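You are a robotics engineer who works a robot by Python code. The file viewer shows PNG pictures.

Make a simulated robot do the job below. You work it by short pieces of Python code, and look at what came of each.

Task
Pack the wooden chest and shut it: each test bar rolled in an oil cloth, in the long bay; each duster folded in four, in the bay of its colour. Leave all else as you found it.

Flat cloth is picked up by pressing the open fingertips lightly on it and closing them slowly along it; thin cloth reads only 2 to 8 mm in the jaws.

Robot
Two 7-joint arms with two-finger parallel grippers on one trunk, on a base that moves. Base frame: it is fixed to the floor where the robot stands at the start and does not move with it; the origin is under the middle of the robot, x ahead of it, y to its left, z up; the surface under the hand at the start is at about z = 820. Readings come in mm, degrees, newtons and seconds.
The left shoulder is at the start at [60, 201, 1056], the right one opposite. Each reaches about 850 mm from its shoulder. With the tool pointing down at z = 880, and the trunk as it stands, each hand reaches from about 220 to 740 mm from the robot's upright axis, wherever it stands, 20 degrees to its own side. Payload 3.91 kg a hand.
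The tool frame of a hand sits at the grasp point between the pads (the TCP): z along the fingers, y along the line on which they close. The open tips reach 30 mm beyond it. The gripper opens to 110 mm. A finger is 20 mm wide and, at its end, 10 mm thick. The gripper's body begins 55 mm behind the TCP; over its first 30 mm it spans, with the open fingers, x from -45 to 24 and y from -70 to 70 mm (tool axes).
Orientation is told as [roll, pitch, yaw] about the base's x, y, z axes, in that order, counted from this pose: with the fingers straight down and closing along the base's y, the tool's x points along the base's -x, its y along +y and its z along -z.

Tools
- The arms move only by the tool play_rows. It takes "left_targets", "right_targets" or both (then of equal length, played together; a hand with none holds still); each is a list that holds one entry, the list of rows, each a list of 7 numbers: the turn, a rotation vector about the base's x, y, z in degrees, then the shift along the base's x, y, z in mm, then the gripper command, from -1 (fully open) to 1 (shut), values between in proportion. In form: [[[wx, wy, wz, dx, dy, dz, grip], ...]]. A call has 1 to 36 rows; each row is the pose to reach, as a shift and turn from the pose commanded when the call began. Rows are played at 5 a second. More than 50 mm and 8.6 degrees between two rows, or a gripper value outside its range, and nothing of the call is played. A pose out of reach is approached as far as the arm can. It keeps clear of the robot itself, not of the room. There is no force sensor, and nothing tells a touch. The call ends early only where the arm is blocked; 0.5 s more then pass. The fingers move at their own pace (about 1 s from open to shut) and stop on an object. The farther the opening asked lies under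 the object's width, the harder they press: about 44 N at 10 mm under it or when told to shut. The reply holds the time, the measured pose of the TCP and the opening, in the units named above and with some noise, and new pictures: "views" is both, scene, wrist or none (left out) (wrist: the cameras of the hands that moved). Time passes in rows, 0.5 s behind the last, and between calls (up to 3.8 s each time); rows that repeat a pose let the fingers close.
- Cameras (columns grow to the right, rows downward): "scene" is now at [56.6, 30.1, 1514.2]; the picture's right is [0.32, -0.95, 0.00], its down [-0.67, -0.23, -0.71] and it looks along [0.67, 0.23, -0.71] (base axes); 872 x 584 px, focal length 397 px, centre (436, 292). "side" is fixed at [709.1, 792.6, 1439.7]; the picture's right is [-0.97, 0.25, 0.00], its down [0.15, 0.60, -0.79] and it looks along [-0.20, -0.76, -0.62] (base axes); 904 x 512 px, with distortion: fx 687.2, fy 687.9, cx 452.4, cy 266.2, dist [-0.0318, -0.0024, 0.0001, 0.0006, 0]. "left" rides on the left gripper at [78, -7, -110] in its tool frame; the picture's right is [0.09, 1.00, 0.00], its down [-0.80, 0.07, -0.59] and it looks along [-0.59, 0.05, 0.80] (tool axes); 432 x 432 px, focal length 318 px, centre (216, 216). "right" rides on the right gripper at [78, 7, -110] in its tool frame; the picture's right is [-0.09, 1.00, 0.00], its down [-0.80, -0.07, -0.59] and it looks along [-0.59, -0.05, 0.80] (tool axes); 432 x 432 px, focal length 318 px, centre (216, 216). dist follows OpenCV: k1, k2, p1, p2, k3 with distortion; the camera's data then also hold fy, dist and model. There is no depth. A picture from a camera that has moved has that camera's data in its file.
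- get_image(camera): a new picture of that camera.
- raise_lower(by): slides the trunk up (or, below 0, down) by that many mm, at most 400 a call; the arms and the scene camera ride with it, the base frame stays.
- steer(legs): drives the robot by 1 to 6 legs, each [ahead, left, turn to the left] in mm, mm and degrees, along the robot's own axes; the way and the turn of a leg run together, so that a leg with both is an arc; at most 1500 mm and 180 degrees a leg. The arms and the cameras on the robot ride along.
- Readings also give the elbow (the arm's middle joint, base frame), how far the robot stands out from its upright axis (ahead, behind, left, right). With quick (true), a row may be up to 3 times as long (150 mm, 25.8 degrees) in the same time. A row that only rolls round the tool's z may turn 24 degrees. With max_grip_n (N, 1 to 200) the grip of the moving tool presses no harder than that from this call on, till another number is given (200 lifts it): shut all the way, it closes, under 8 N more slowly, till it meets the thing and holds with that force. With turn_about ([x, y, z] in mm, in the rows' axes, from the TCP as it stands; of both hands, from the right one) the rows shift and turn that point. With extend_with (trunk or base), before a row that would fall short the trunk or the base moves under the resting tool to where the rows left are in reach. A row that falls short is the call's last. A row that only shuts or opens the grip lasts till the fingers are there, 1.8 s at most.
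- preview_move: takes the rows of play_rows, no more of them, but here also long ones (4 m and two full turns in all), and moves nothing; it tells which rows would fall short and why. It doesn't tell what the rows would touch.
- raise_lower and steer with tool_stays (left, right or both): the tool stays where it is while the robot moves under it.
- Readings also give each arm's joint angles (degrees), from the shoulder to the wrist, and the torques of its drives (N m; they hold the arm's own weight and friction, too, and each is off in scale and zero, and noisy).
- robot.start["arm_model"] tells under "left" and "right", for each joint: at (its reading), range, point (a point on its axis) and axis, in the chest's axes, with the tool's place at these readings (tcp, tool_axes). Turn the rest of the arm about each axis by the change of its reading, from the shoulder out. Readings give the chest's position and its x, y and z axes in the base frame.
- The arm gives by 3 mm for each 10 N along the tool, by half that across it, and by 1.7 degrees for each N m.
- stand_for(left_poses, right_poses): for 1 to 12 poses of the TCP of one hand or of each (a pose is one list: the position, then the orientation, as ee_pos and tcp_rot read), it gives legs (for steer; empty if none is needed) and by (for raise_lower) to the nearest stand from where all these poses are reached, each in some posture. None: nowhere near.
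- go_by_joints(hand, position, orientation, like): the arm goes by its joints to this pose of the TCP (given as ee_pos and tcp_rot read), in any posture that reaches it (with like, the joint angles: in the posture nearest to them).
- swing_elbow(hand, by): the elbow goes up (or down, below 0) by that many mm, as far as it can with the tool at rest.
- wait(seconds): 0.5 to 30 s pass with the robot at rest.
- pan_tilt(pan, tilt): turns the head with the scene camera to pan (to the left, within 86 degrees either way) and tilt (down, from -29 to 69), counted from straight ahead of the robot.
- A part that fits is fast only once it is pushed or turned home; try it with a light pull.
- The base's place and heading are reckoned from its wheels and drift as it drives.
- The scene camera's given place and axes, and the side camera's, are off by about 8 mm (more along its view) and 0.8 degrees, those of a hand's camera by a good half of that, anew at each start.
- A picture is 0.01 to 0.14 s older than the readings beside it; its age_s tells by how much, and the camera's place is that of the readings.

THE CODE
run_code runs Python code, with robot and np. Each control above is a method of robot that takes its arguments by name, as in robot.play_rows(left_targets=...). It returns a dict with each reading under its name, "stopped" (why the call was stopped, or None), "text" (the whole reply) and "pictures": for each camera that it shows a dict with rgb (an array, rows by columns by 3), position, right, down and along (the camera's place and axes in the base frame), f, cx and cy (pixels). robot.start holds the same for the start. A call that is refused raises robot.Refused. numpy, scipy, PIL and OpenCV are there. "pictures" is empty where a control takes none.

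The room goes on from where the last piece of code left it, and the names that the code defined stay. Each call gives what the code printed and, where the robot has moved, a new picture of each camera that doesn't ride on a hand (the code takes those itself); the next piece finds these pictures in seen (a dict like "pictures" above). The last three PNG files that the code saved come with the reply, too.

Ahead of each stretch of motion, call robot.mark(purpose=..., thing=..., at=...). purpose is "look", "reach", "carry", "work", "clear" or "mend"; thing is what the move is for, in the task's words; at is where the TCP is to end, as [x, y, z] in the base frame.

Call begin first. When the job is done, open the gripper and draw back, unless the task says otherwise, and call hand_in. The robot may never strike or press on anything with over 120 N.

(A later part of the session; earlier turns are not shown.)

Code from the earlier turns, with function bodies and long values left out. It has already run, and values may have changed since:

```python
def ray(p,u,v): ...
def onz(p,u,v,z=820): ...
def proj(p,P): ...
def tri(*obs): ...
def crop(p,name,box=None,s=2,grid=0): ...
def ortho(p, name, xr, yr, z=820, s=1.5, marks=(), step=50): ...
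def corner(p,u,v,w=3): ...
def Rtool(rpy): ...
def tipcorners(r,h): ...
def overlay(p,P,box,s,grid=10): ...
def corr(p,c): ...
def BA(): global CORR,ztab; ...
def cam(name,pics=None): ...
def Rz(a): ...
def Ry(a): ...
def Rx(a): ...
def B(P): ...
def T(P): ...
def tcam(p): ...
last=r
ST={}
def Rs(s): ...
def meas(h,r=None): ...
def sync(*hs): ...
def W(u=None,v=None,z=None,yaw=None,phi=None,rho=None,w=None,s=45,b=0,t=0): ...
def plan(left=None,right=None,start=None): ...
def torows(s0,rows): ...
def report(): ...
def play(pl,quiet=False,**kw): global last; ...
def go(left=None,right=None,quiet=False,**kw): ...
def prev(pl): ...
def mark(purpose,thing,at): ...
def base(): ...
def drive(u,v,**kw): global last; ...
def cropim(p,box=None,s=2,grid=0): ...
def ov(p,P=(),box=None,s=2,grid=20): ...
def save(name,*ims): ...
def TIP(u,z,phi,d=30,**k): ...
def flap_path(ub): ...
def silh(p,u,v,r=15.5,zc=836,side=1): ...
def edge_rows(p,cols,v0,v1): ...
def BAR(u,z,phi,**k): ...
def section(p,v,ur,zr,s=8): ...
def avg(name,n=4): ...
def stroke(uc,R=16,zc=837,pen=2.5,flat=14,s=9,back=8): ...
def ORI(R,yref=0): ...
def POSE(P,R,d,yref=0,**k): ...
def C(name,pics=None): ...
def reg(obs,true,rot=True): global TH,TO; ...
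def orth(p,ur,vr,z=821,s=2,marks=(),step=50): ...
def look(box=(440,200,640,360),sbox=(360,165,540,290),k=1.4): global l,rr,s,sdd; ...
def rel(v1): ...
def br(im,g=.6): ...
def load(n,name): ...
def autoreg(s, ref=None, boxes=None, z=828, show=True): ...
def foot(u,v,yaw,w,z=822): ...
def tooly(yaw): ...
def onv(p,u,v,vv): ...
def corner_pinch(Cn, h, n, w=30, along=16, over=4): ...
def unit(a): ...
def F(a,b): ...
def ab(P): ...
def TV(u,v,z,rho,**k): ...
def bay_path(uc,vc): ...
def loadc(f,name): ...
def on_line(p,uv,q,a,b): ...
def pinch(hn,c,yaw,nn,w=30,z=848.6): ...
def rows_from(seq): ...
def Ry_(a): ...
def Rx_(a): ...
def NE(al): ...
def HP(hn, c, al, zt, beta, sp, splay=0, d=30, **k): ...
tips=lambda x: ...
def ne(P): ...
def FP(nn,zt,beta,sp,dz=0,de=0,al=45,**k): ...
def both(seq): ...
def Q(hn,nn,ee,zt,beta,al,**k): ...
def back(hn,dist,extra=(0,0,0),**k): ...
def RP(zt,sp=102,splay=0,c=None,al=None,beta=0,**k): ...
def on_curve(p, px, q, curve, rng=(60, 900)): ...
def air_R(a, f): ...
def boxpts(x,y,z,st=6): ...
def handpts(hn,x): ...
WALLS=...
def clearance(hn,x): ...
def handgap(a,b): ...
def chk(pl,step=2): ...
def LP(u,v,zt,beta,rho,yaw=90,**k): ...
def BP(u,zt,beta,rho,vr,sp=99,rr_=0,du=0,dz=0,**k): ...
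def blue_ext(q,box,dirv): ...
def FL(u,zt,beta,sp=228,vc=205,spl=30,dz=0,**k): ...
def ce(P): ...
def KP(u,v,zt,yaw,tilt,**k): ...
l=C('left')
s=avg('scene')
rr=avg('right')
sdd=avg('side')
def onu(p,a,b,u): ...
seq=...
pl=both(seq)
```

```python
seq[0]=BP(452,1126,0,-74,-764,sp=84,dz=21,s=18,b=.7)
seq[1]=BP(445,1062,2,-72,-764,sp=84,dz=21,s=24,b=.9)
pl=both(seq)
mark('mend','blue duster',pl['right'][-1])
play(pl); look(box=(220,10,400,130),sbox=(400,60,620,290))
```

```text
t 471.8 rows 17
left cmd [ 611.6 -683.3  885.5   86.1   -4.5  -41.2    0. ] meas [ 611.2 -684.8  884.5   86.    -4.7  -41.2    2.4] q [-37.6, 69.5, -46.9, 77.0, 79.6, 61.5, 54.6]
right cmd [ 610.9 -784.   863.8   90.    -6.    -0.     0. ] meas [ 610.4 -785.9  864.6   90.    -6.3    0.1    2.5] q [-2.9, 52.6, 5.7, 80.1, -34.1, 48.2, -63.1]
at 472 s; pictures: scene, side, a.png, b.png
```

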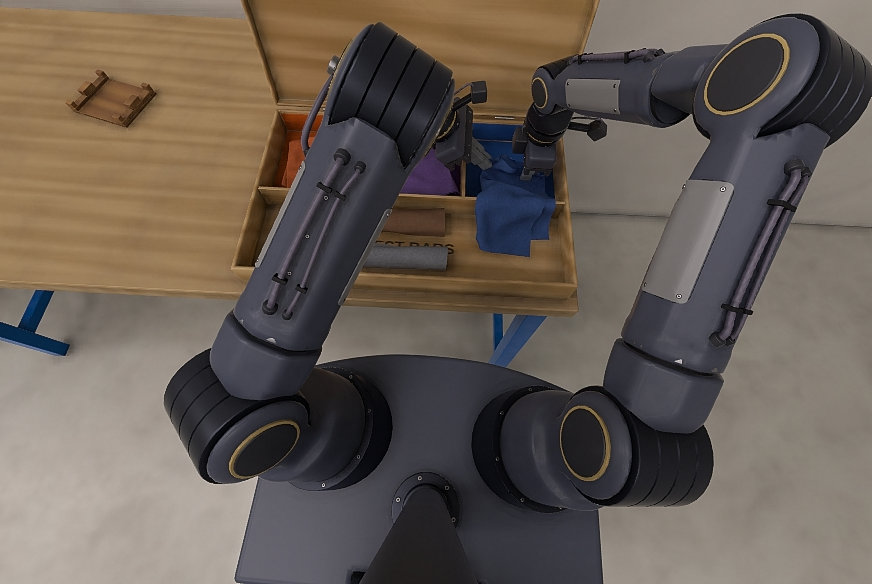

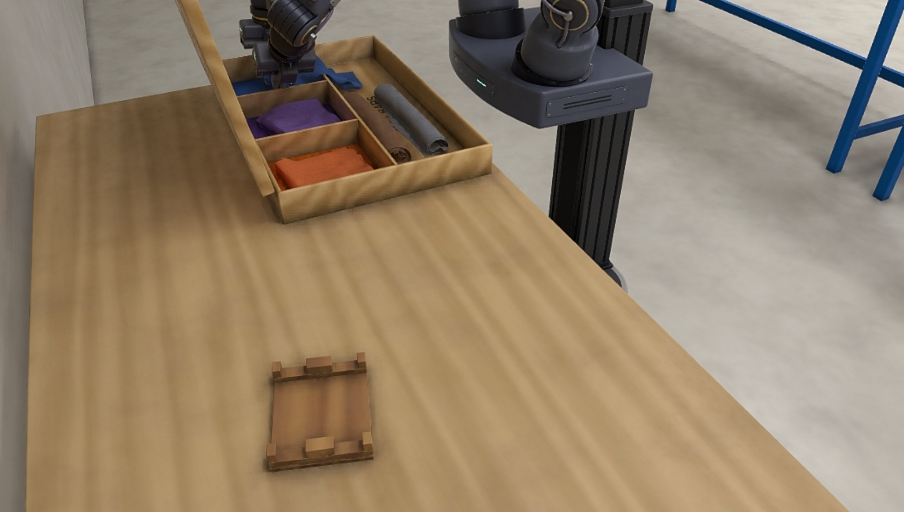

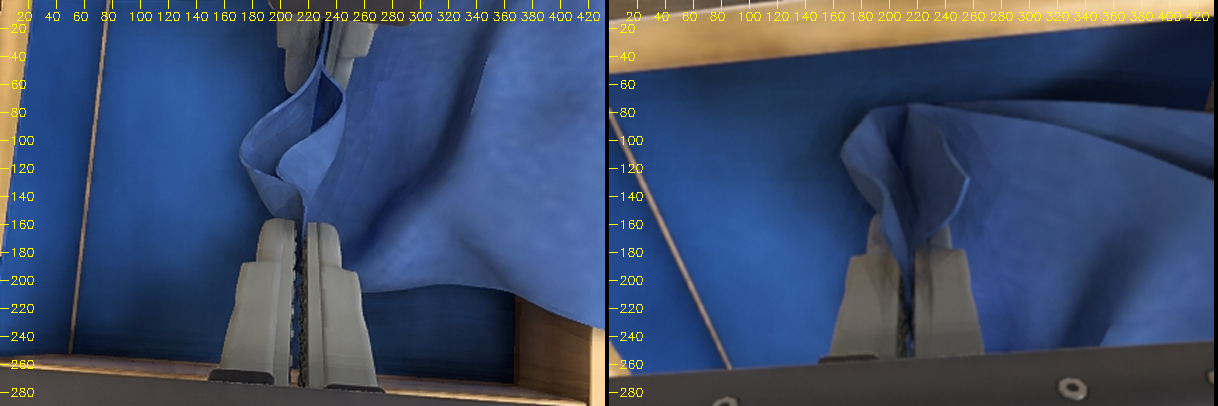

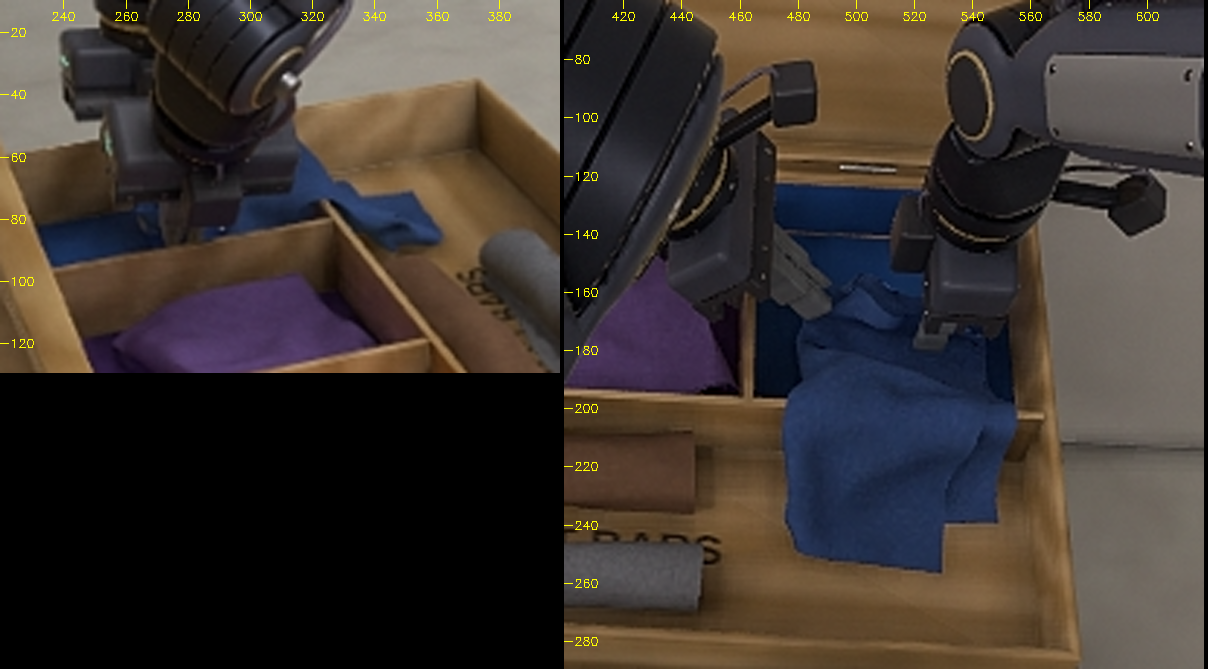

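```python
for px in [(529,256),(548,239),(480,250)]: print(px,onz(s,*px,831).round())
s0,l0,r0=s,l,rr
def tq(h): 
    k=[k for k in last if k.startswith(h) and 'torq' in k][0]; return np.array(last[k])
print(tq('right'))
pl=plan(left=[LP(614,-703,860,6,-41,t=2),W(t=2)],right=[LP(614,-784,829.5,6,0,t=2),LP(617,-784,829.5,6,0,w=9,t=2)])
mark('mend','blue duster',pl['right'][-1])
play(pl); print(tq('right'), tips(meas('right'))); look(box=(220,10,400,130),sbox=(400,60,620,290))
```

```text
(529, 256) [ 427. -787.  831.]
(548, 239) [ 466. -825.  831.]
(480, 250) [ 433. -696.  831.]
[ -5.  -15.7   2.4  -4.6  -0.3   0.2   0. ]
t 473.2 rows 4
left cmd [ 611.6 -683.3  882.5   86.1   -4.5  -41.2    0. ] meas [ 611.  -684.4  881.    86.    -4.8  -41.1    2.4] q [-37.3, 69.8, -46.6, 77.1, 79.8, 61.1, 54.1]
right cmd [ 613.9 -784.   859.3   90.    -6.    -0.     9. ] meas [ 613.6 -786.   860.3   90.    -6.3   -0.     8.9] q [-2.9, 53.4, 5.6, 79.1, -34.2, 48.3, -63.3]
[ -5.9 -15.3   3.   -3.9  -0.    0.   -0. ] [ 616.8 -786.   830.5]
at 473 s; pictures: scene, side, a.png, b.png
```

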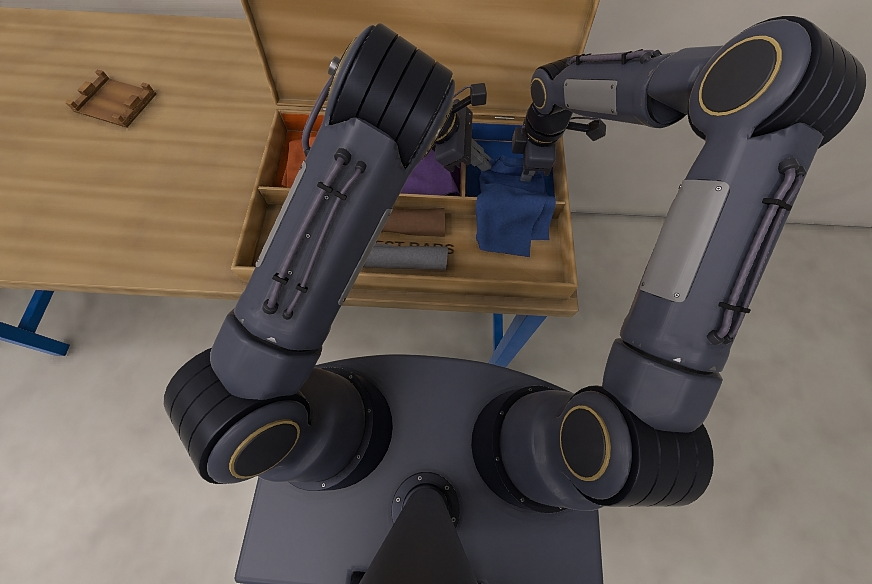

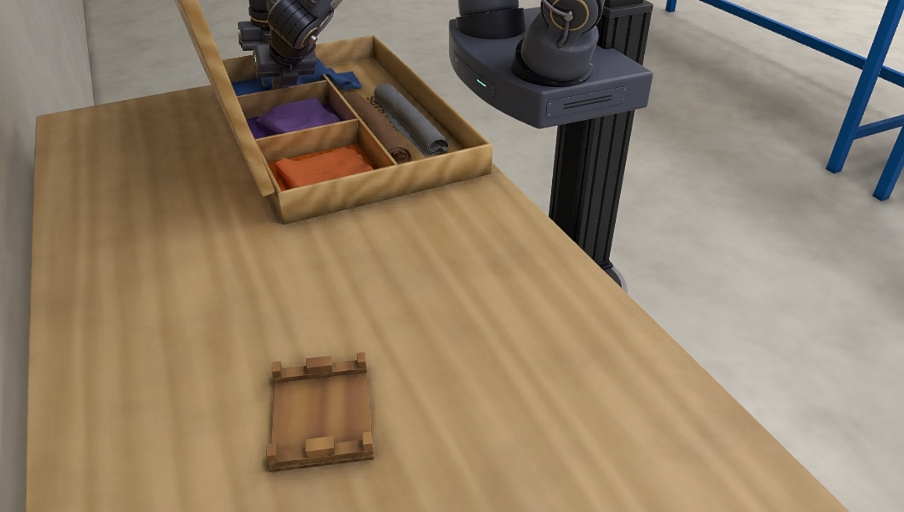

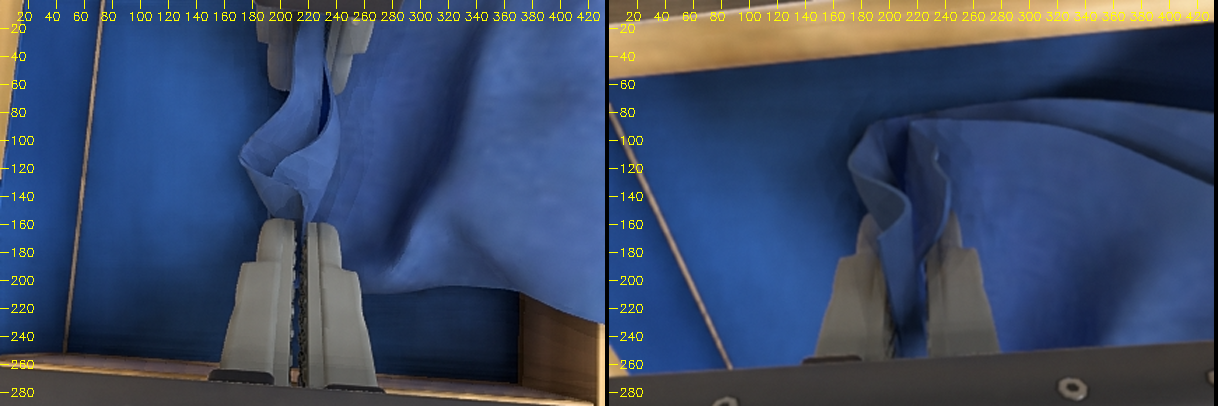

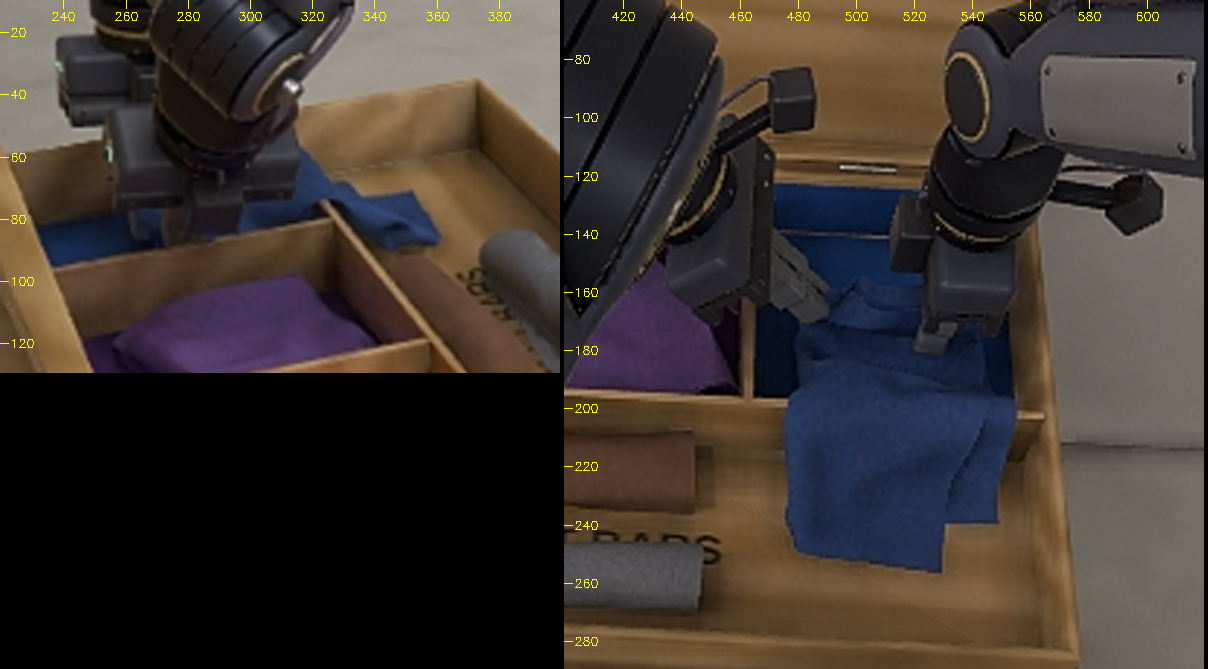

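```python
r1,l1,s1=rr,l,s
pl=plan(left=[W(t=1),LP(623,-703,860,6,-41,t=4)],right=[LP(617,-784,828,6,0,t=1),LP(631,-784,828,6,0,t=4)])
mark('mend','blue duster',pl['right'][-1])
play(pl); print(tq('right'), tips(meas('right')))
l=avg('left');rr=avg('right');s=avg('scene')
b=lambda p:dict(p,rgb=br(p['rgb']))
save('a.png',ov(b(r1),[],(140,50,340,250),3,20),ov(b(rr),[],(140,50,340,250),3,20))
save('b.png',ov(b(l1),[],(140,0,340,200),3,20),ov(b(l),[],(140,0,340,200),3,20))
save('c.png',ov(b(s1),[],(460,140,580,270),5,10),ov(b(s),[],(460,140,580,270),5,10))
```

```text
t 474.5 rows 5
left cmd [ 620.6 -683.3  882.5   86.1   -4.5  -41.2    0. ] meas [ 620.1 -683.7  882.2   86.    -4.6  -41.1    2.4] q [-36.2, 70.7, -46.7, 74.3, 79.1, 61.9, 55.6]
right cmd [ 627.9 -784.   857.8   90.    -6.    -0.     9. ] meas [ 625.3 -784.5  860.7   89.9   -6.    -0.     9.4] q [-2.7, 55.5, 6.1, 74.9, -33.6, 50.6, -64.6]
[ -5.9 -12.9   2.5  -3.9  -0.1  -0.4  -0.1] [ 628.4 -784.6  830.9]
at 475 s; pictures: scene, side, a.png, b.png, c.png
```

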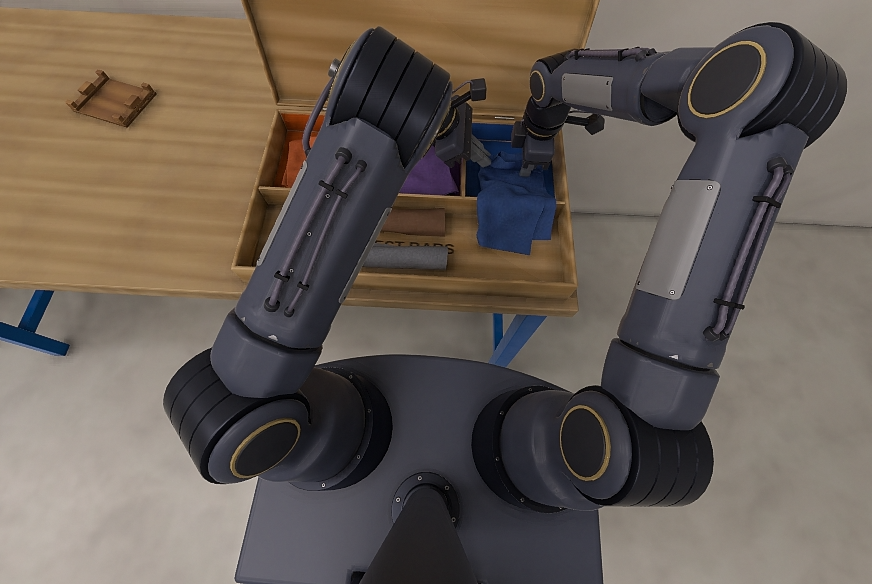

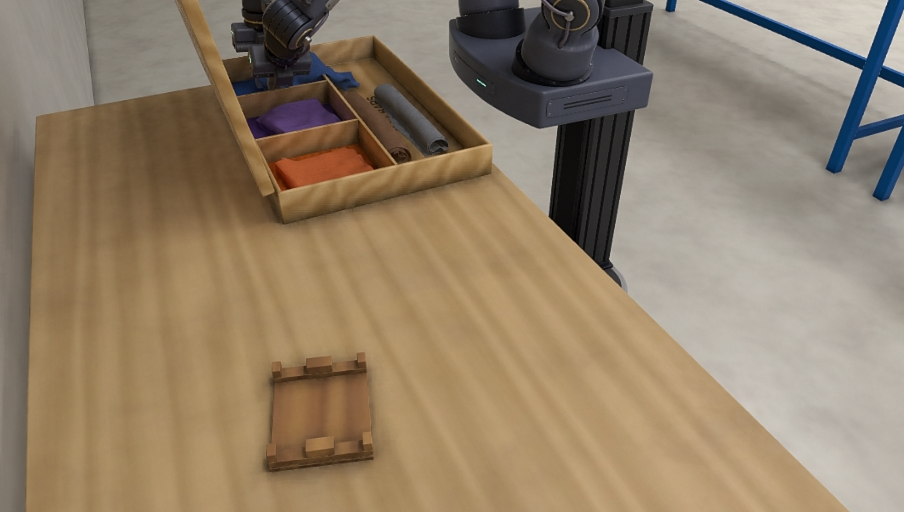

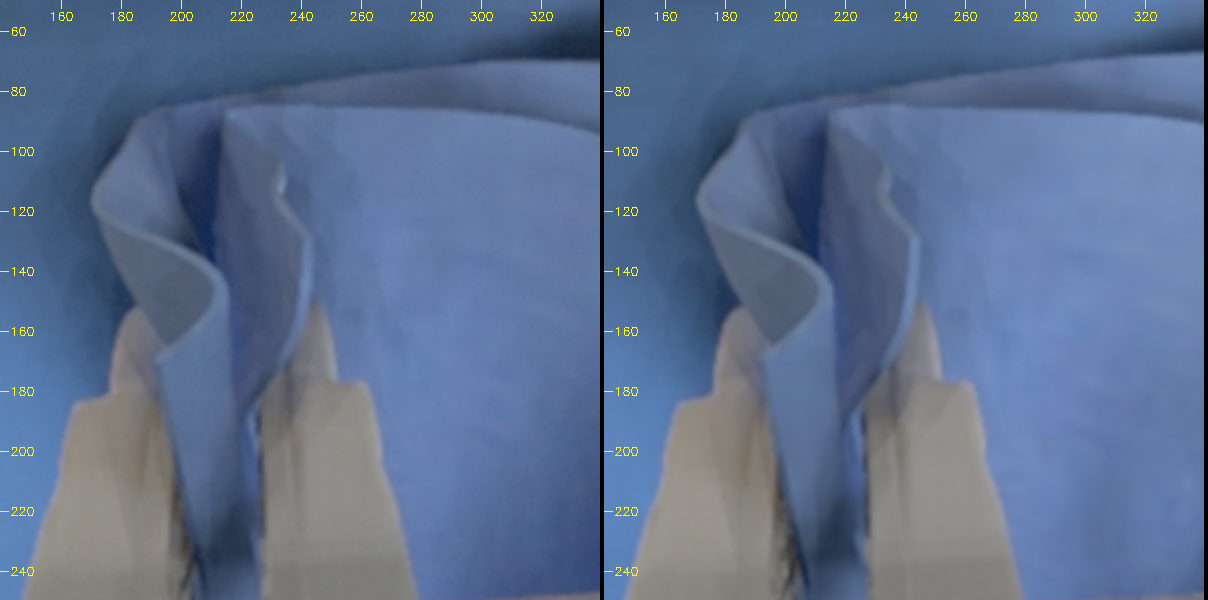

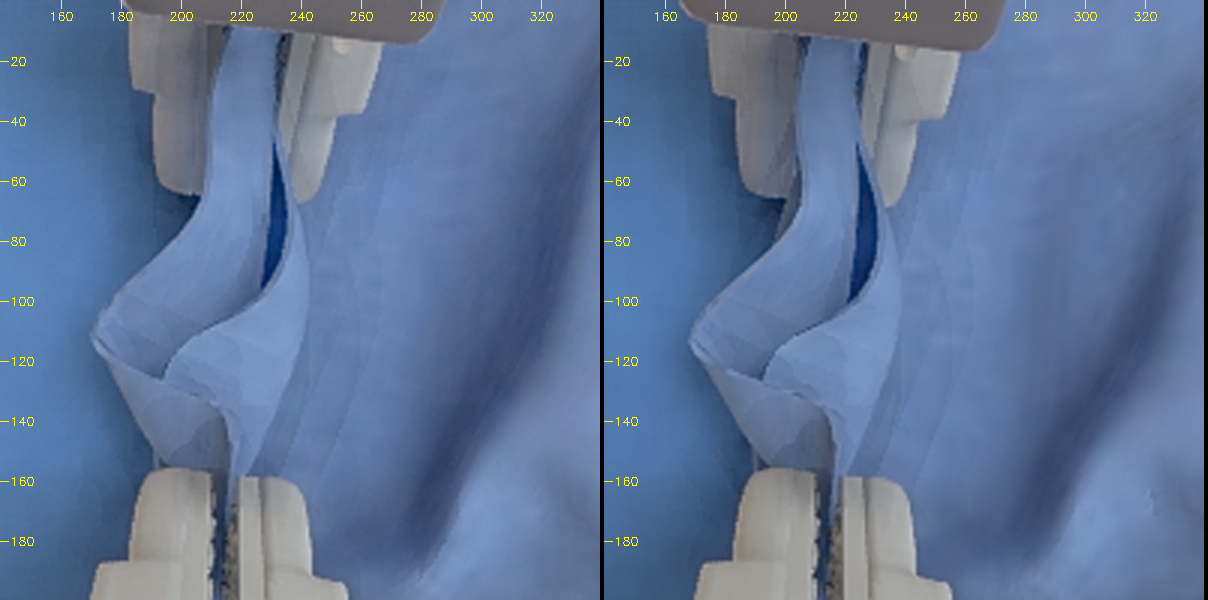

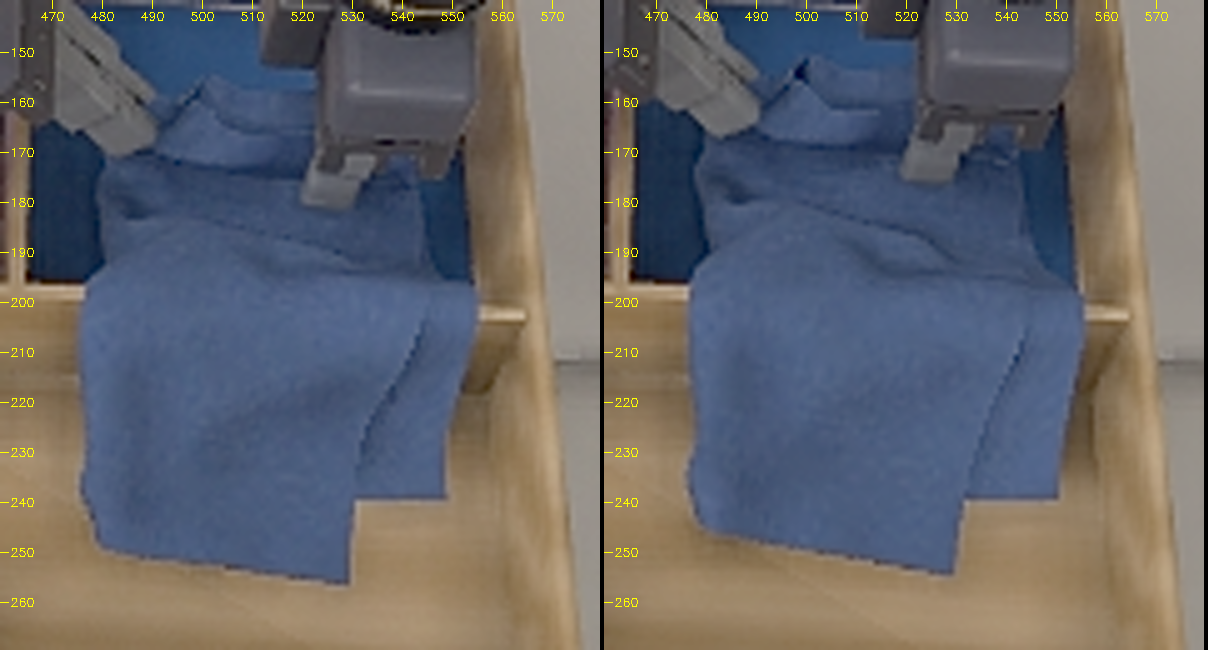

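```python
def NF(ue,v,ze,beta,w,**k):
    b_=np.radians(beta); r=max(w,2.5)/2+10
    return LP(ue+r*np.cos(b_),v,ze+r*np.sin(b_),beta,0,w=w,**k)
def edge(x):
    R=Rs(x); y=R[:,1]*(-1 if R[0,1]>0 else 1); return tips(x)+(max(x[6],2.5)/2+10)*y
print(edge(meas('right')),edge(ST['right']))
pl=plan(right=[NF(614.5,-784,828,15,36,t=4)]); print(clearance('right',pl['right'][-1]),handgap(ST['left'],pl['right'][-1]))
mark('mend','blue duster',pl['right'][-1])
play(pl); print(tq('right'), edge(meas('right')))
r1,l1,s1=rr,l,s
l=avg('left');rr=avg('right');s=avg('scene')
save('a.png',ov(b(l),[],(100,0,340,200),3,20),ov(b(rr),[],(100,50,340,250),3,20))
save('c.png',ov(b(s1),[],(460,140,580,270),5,10),ov(b(s),[],(460,140,580,270),5,10))
```

```text
[ 613.8 -784.5  829.3] [ 616.6 -784.   826.5]
(32.4, 'finger', 'back') 37
t 475.7 rows 4
left cmd [ 620.6 -683.3  882.5   86.1   -4.5  -41.2    0. ] meas [ 620.2 -684.2  882.    86.    -4.6  -41.1    2.4] q [-36.3, 70.7, -46.7, 74.4, 79.2, 61.8, 55.6]
right cmd [ 633.8 -784.   864.2   90.   -15.    -0.    36. ] meas [ 633.9 -785.3  864.3   89.9  -14.8   -0.    35.9] q [-4.7, 52.3, 2.8, 81.6, -38.2, 38.9, -59.1]
[ -5.5 -15.    2.8  -3.7   0.1  -0.4  -0. ] [ 614.5 -785.3  828.2]
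at 476 s; pictures: scene, side, a.png, c.png
```

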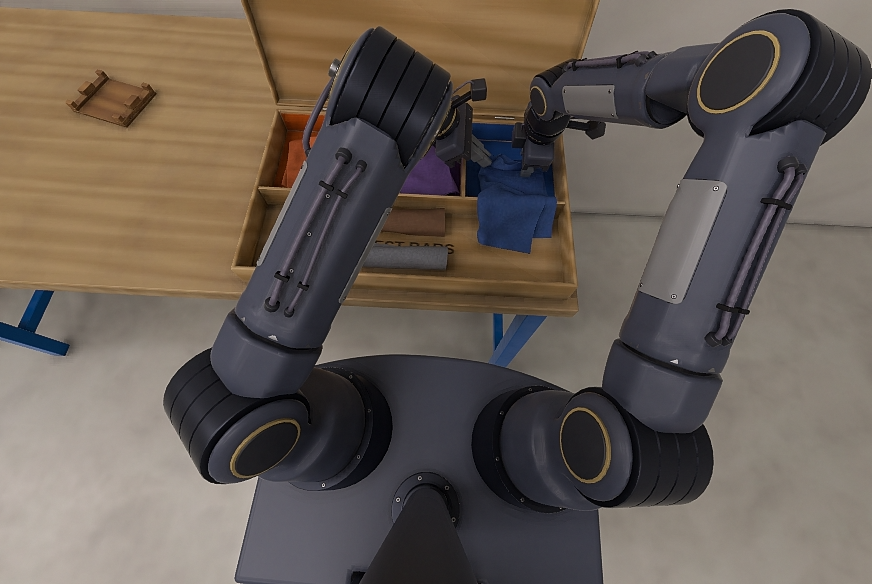

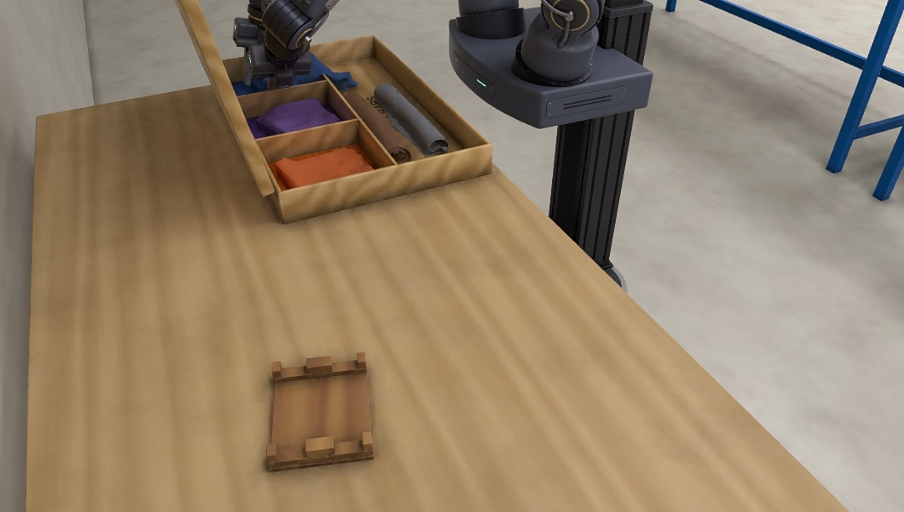

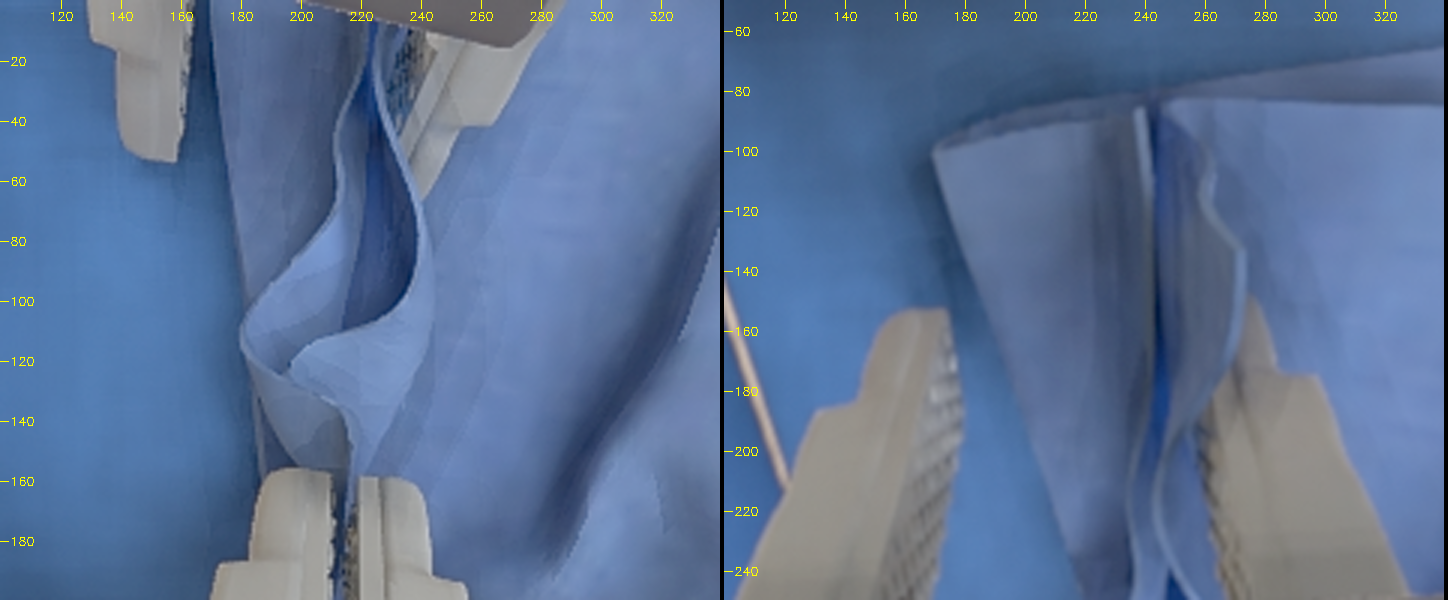

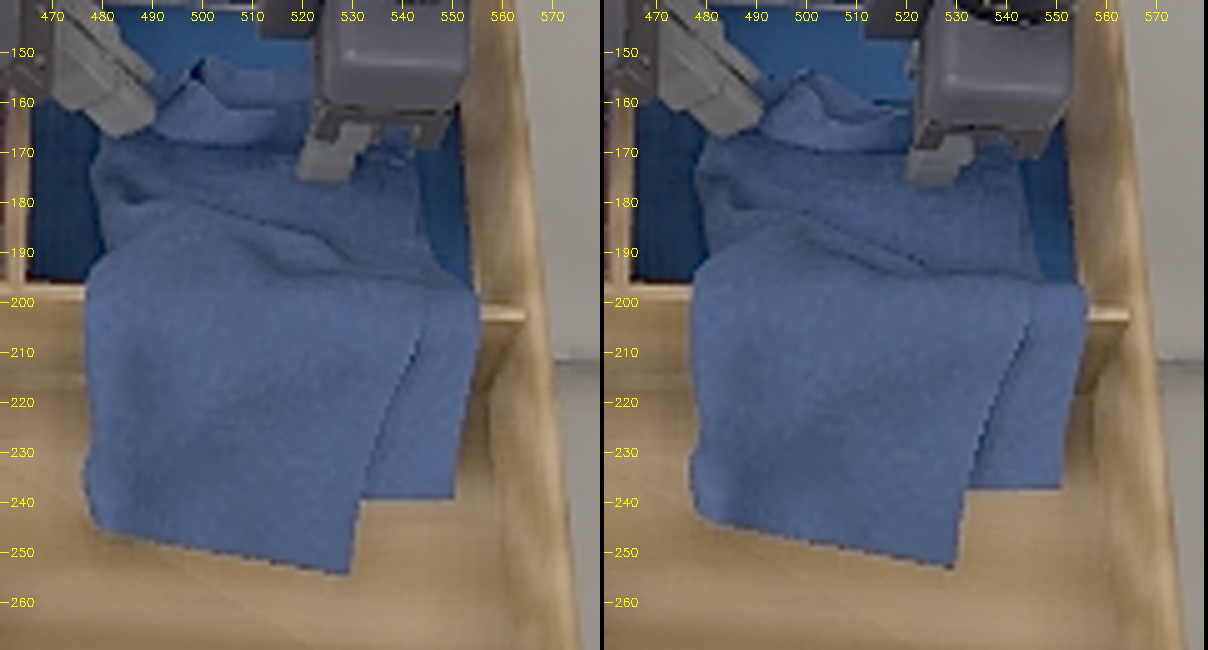

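```python
l=avg('left',8);rr=avg('right',8)
def enh(p,box):
    im=p['rgb'].astype(float); g=im[...,0]*.6+im[...,1]*.4
    x0,y0,x1,y1=box; lo,hi=np.percentile(g[y0:y1,x0:x1],[.5,85]); g=np.clip((g-lo)/(hi-lo),0,1)**.8*255
    return dict(p,rgb=np.repeat(g[...,None],3,2).astype(np.uint8))
save('a.png',ov(enh(l,(150,0,270,170)),[],(140,0,280,170),5,10),ov(enh(rr,(150,70,300,260)),[],(150,70,300,260),4.5,10))
for z in (829,835,845,855):
    print(z,[onz(rr,*px,z).round().tolist() for px in [(169,100),(237,86),(272,135),(247,85),(236,220),(244,220),(215,250)]])
print(l['position'],rr['position'])
```

```text
829 [[662.0, -816.0, 829.0], [630.0, -822.0, 829.0], [616.0, -801.0, 829.0], [626.0, -822.0, 829.0], [634.0, -752.0, 829.0], [630.0, -752.0, 829.0], [649.0, -727.0, 829.0]]
835 [[659.0, -818.0, 835.0], [629.0, -823.0, 835.0], [615.0, -803.0, 835.0], [625.0, -823.0, 835.0], [633.0, -756.0, 835.0], [629.0, -757.0, 835.0], [646.0, -733.0, 835.0]]
845 [[654.0, -821.0, 845.0], [627.0, -826.0, 845.0], [614.0, -807.0, 845.0], [623.0, -826.0, 845.0], [630.0, -764.0, 845.0], [626.0, -765.0, 845.0], [643.0, -743.0, 845.0]]
855 [[650.0, -824.0, 855.0], [625.0, -828.0, 855.0], [613.0, -811.0, 855.0], [621.0, -829.0, 855.0], [628.0, -772.0, 855.0], [624.0, -772.0, 855.0], [639.0, -752.0, 855.0]]
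[ 610.4 -671.3 1008.3] [ 600.8 -856.4  963.4]
at 476 s; pictures: a.png
```

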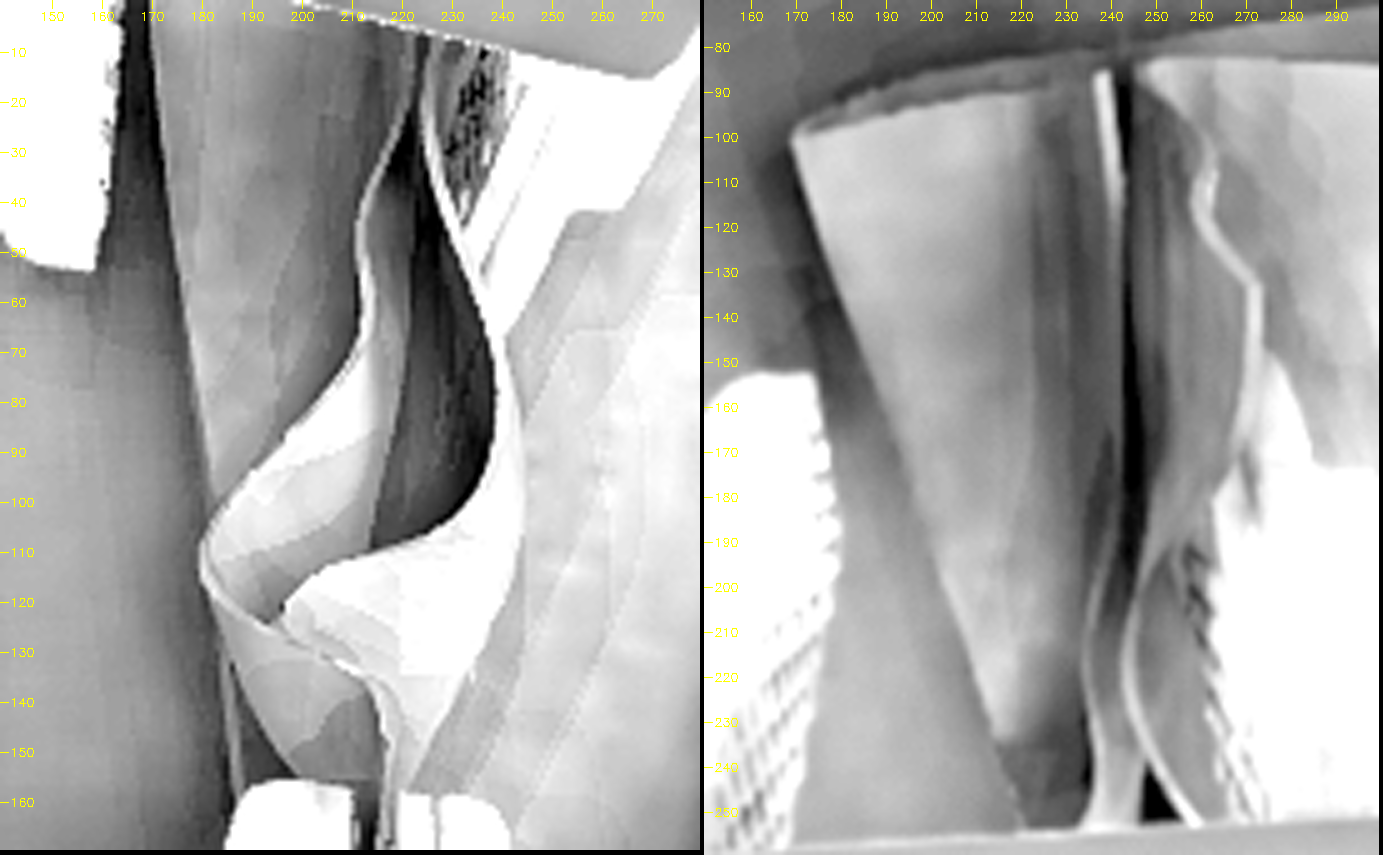

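```python
s=avg('scene',12)
x=meas('right'); R=Rs(x); yy=R[:,1]*(-1 if R[0,1]>0 else 1)
F=[tips(x)+sg*yy*d+np.array([0,dv,0]) for sg in(1,-1) for d in(18,28) for dv in(-10,10)]
box=(485,145,550,185)
save('a.png',ov(enh(s,(490,150,545,180)),F,box,16,5))
save('b.png',ov(b(l),F,(120,0,280,170),4,10),ov(b(rr),F,(120,70,300,260),4,10))
print(tri((l,225,12),(rr,243.5,215)),tri((l,211.5,48),(rr,235.5,220)))
```

```text
(array([ 621.7, -782.4,  864.8]), [0.6, 0.6]) (array([ 628. , -771. ,  853.8]), [0.4, 0.4])
at 476 s; pictures: a.png, b.png
```

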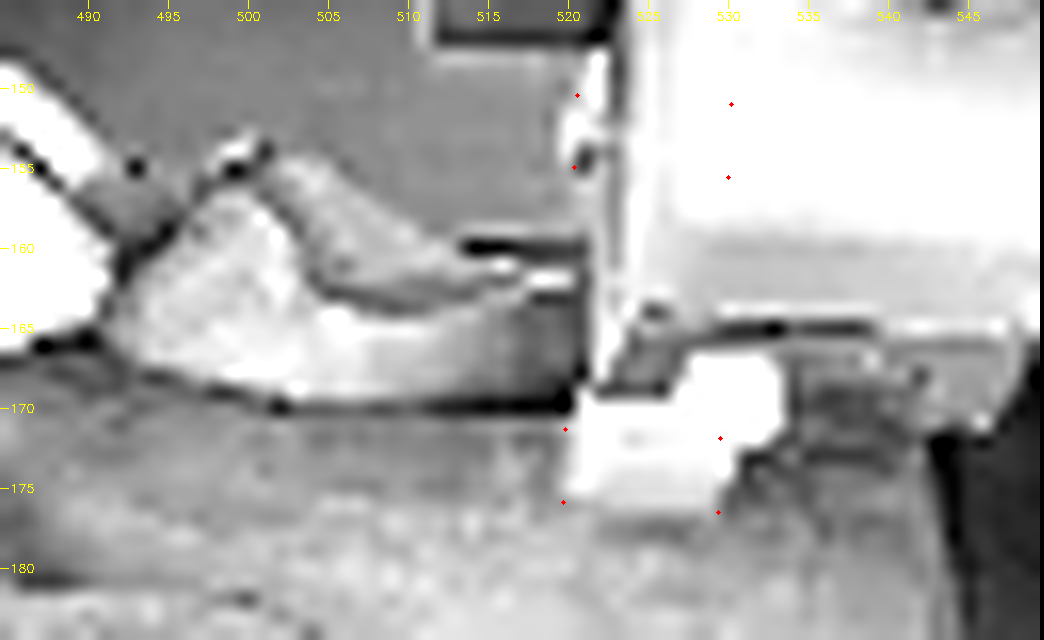

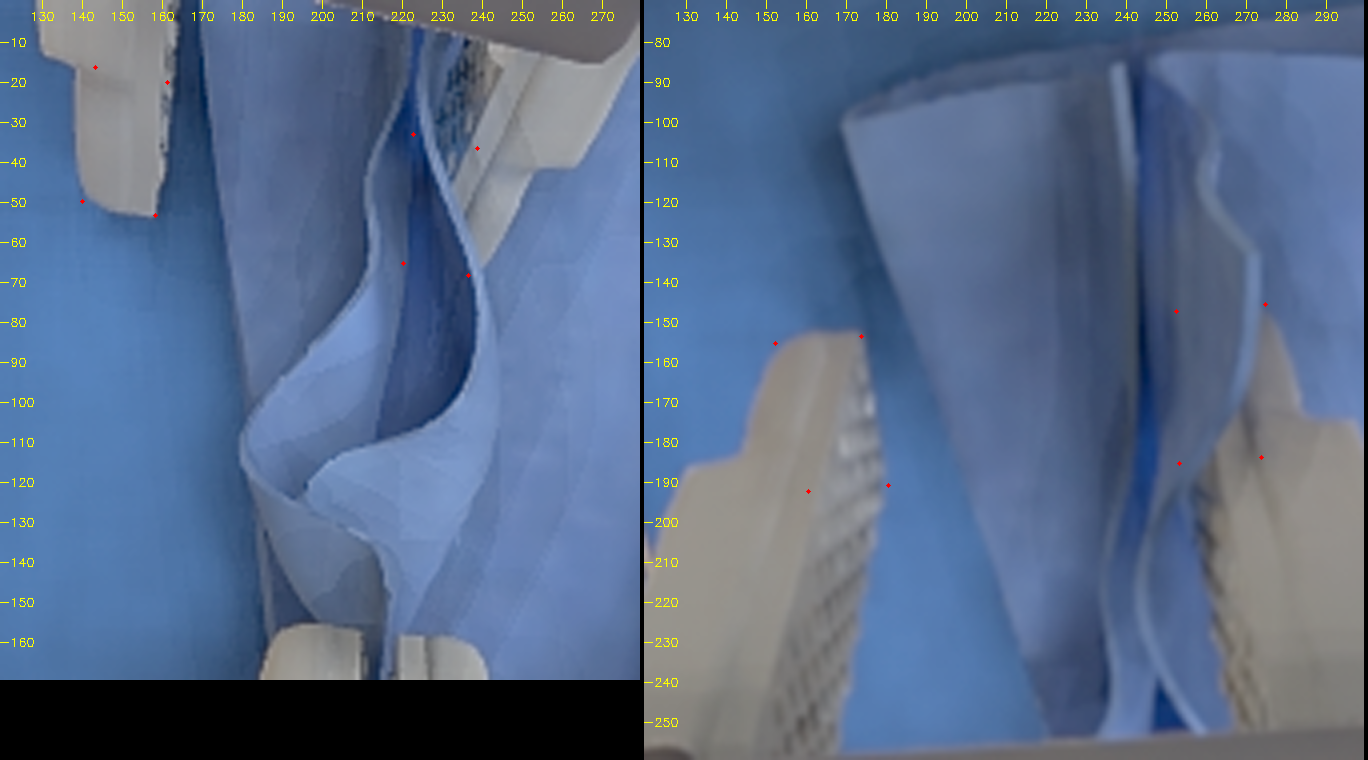

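```python
farR=[(237,86),(240,110),(241.5,130),(242,160),(240.5,185),(236.5,207),(235.5,222),(237,245)]
nearR=[(272,135),(271,160),(264,178),(254,190),(247,200),(243.8,215),(245,228),(252,242),(259,252)]
farL=[(223.5,8),(220.5,20),(216.5,30),(212.5,42),(211.5,52),(212,62),(209,73),(200,83),(190,93),(183,101)]
nearL=[(225,8),(225.5,20),(228,32),(233,50),(238,65),(240,80),(238,95),(230,104),(215,110),(203,114)]
print('far');  [print(px,on_curve(l,px,rr,farR,(100,230))) for px in farL[:7]]
print('near'); [print(px,on_curve(l,px,rr,nearR,(100,230))) for px in nearL[:6]]
print('far/scene');  [print(px,on_curve(s,px,l,farL,(780,920))) for px in [(519,161.3),(516,161),(513,160),(510,158.5),(505,155)]]
print('near/scene'); [print(px,on_curve(s,px,l,nearL,(780,920))) for px in [(520,162),(517,162.3),(514,163.3),(510,164),(505,163)]]
print('far/scene-r');  [print(px,on_curve(s,px,rr,farR,(780,920))) for px in [(519,161.3),(516,161),(513,160)]]
print('near/scene-r'); [print(px,on_curve(s,px,rr,nearR,(780,920))) for px in [(520,162),(517,162.3),(514,163.3)]]
print('apex'); [print(px,on_curve(l,px,rr,[(169,100),(215,233)],(100,230))) for px in [(170,5),(173,30),(177,55),(181,85)]]
```

```text
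far
(223.5, 8) (array([ 621., -776.,  875.]), np.float64(4.9))
(220.5, 20) (array([ 622., -773.,  872.]), np.float64(3.8))
(216.5, 30) (array([ 627., -792.,  838.]), np.float64(1.1))
(212.5, 42) (array([ 631., -794.,  823.]), np.float64(0.1))
(211.5, 52) (array([ 627., -764.,  862.]), np.float64(0.1))
(212, 62) (array([ 626., -761.,  859.]), np.float64(2.3))
(209, 73) (array([ 632., -779.,  814.]), np.float64(1.1))
near
(225, 8) (array([ 621., -781.,  870.]), np.float64(0.1))
(225.5, 20) (array([ 621., -785.,  855.]), np.float64(0.1))
(228, 32) (array([ 620., -784.,  847.]), np.float64(0.0))
(233, 50) (array([ 617., -785.,  832.]), np.float64(0.2))
(238, 65) (array([ 614., -783.,  819.]), np.float64(6.3))
(240, 80) (array([ 612., -778.,  809.]), np.float64(11.4))
far/scene
(519, 161.3) (array([ 627., -768.,  857.]), np.float64(0.1))
(516, 161) (array([ 627., -762.,  857.]), np.float64(0.3))
(513, 160) (array([ 627., -756.,  859.]), np.float64(0.1))
(510, 158.5) (array([ 631., -750.,  859.]), np.float64(0.3))
(505, 155) (array([ 639., -740.,  859.]), np.float64(0.2))
near/scene
(520, 162) (array([ 618., -768.,  865.]), np.float64(0.7))
(517, 162.3) (array([ 616., -762.,  866.]), np.float64(0.6))
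(514, 163.3) (array([ 614., -756.,  865.]), np.float64(0.7))
(510, 164) (array([ 612., -748.,  864.]), np.float64(0.2))
(505, 163) (array([ 614., -739.,  864.]), np.float64(0.2))
far/scene-r
(519, 161.3) (array([ 628., -768.,  855.]), np.float64(0.4))
(516, 161) (array([ 628., -762.,  856.]), np.float64(0.3))
(513, 160) (array([ 630., -756.,  856.]), np.float64(4.7))
near/scene-r
(520, 162) (array([ 621., -769.,  861.]), np.float64(0.2))
(517, 162.3) (array([ 617., -762.,  864.]), np.float64(2.2))
(514, 163.3) (array([ 618., -757.,  860.]), np.float64(3.4))
apex
(170, 5) (array([ 656., -807.,  837.]), np.float64(0.6))
(173, 30) (array([ 652., -791.,  838.]), np.float64(0.2))
(177, 55) (array([ 648., -775.,  839.]), np.float64(0.6))
(181, 85) (array([ 644., -757.,  840.]), np.float64(0.7))
at 476 s; pictures: none, as the robot has not moved
```

```python
pl=plan(right=[LP(643,-784,839.5,15,0,w=30,t=2),LP(637,-784,841.5,12,0,w=11,t=4),LP(635,-784,840,10,0,w=0,t=3),W(t=1)])
mark('mend','blue duster',pl['right'][-1])
play(pl); print(tips(meas('right')))
l=avg('left');rr=avg('right');s=avg('scene')
save('a.png',ov(b(l),[],(120,0,280,170),4,10),ov(b(rr),[],(120,60,300,260),4,10))
save('c.png',ov(b(s),[],(460,140,580,270),6,10))
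```

```text
t 477.9 rows 10
left cmd [ 620.6 -683.3  882.5   86.1   -4.5  -41.2    0. ] meas [ 620.6 -685.6  880.9   86.    -4.6  -41.     2.4] q [-36.3, 70.6, -46.7, 74.5, 79.2, 61.7, 55.6]
right cmd [ 629.8 -784.   869.5   90.   -10.    -0.     0. ] meas [ 630.1 -785.1  868.7   90.   -10.3   -0.1    2.9] q [-3.7, 52.9, 4.8, 78.6, -35.6, 45.4, -62.3]
[ 635.4 -785.1  839.2]
at 478 s; pictures: scene, side, a.png, c.png
```

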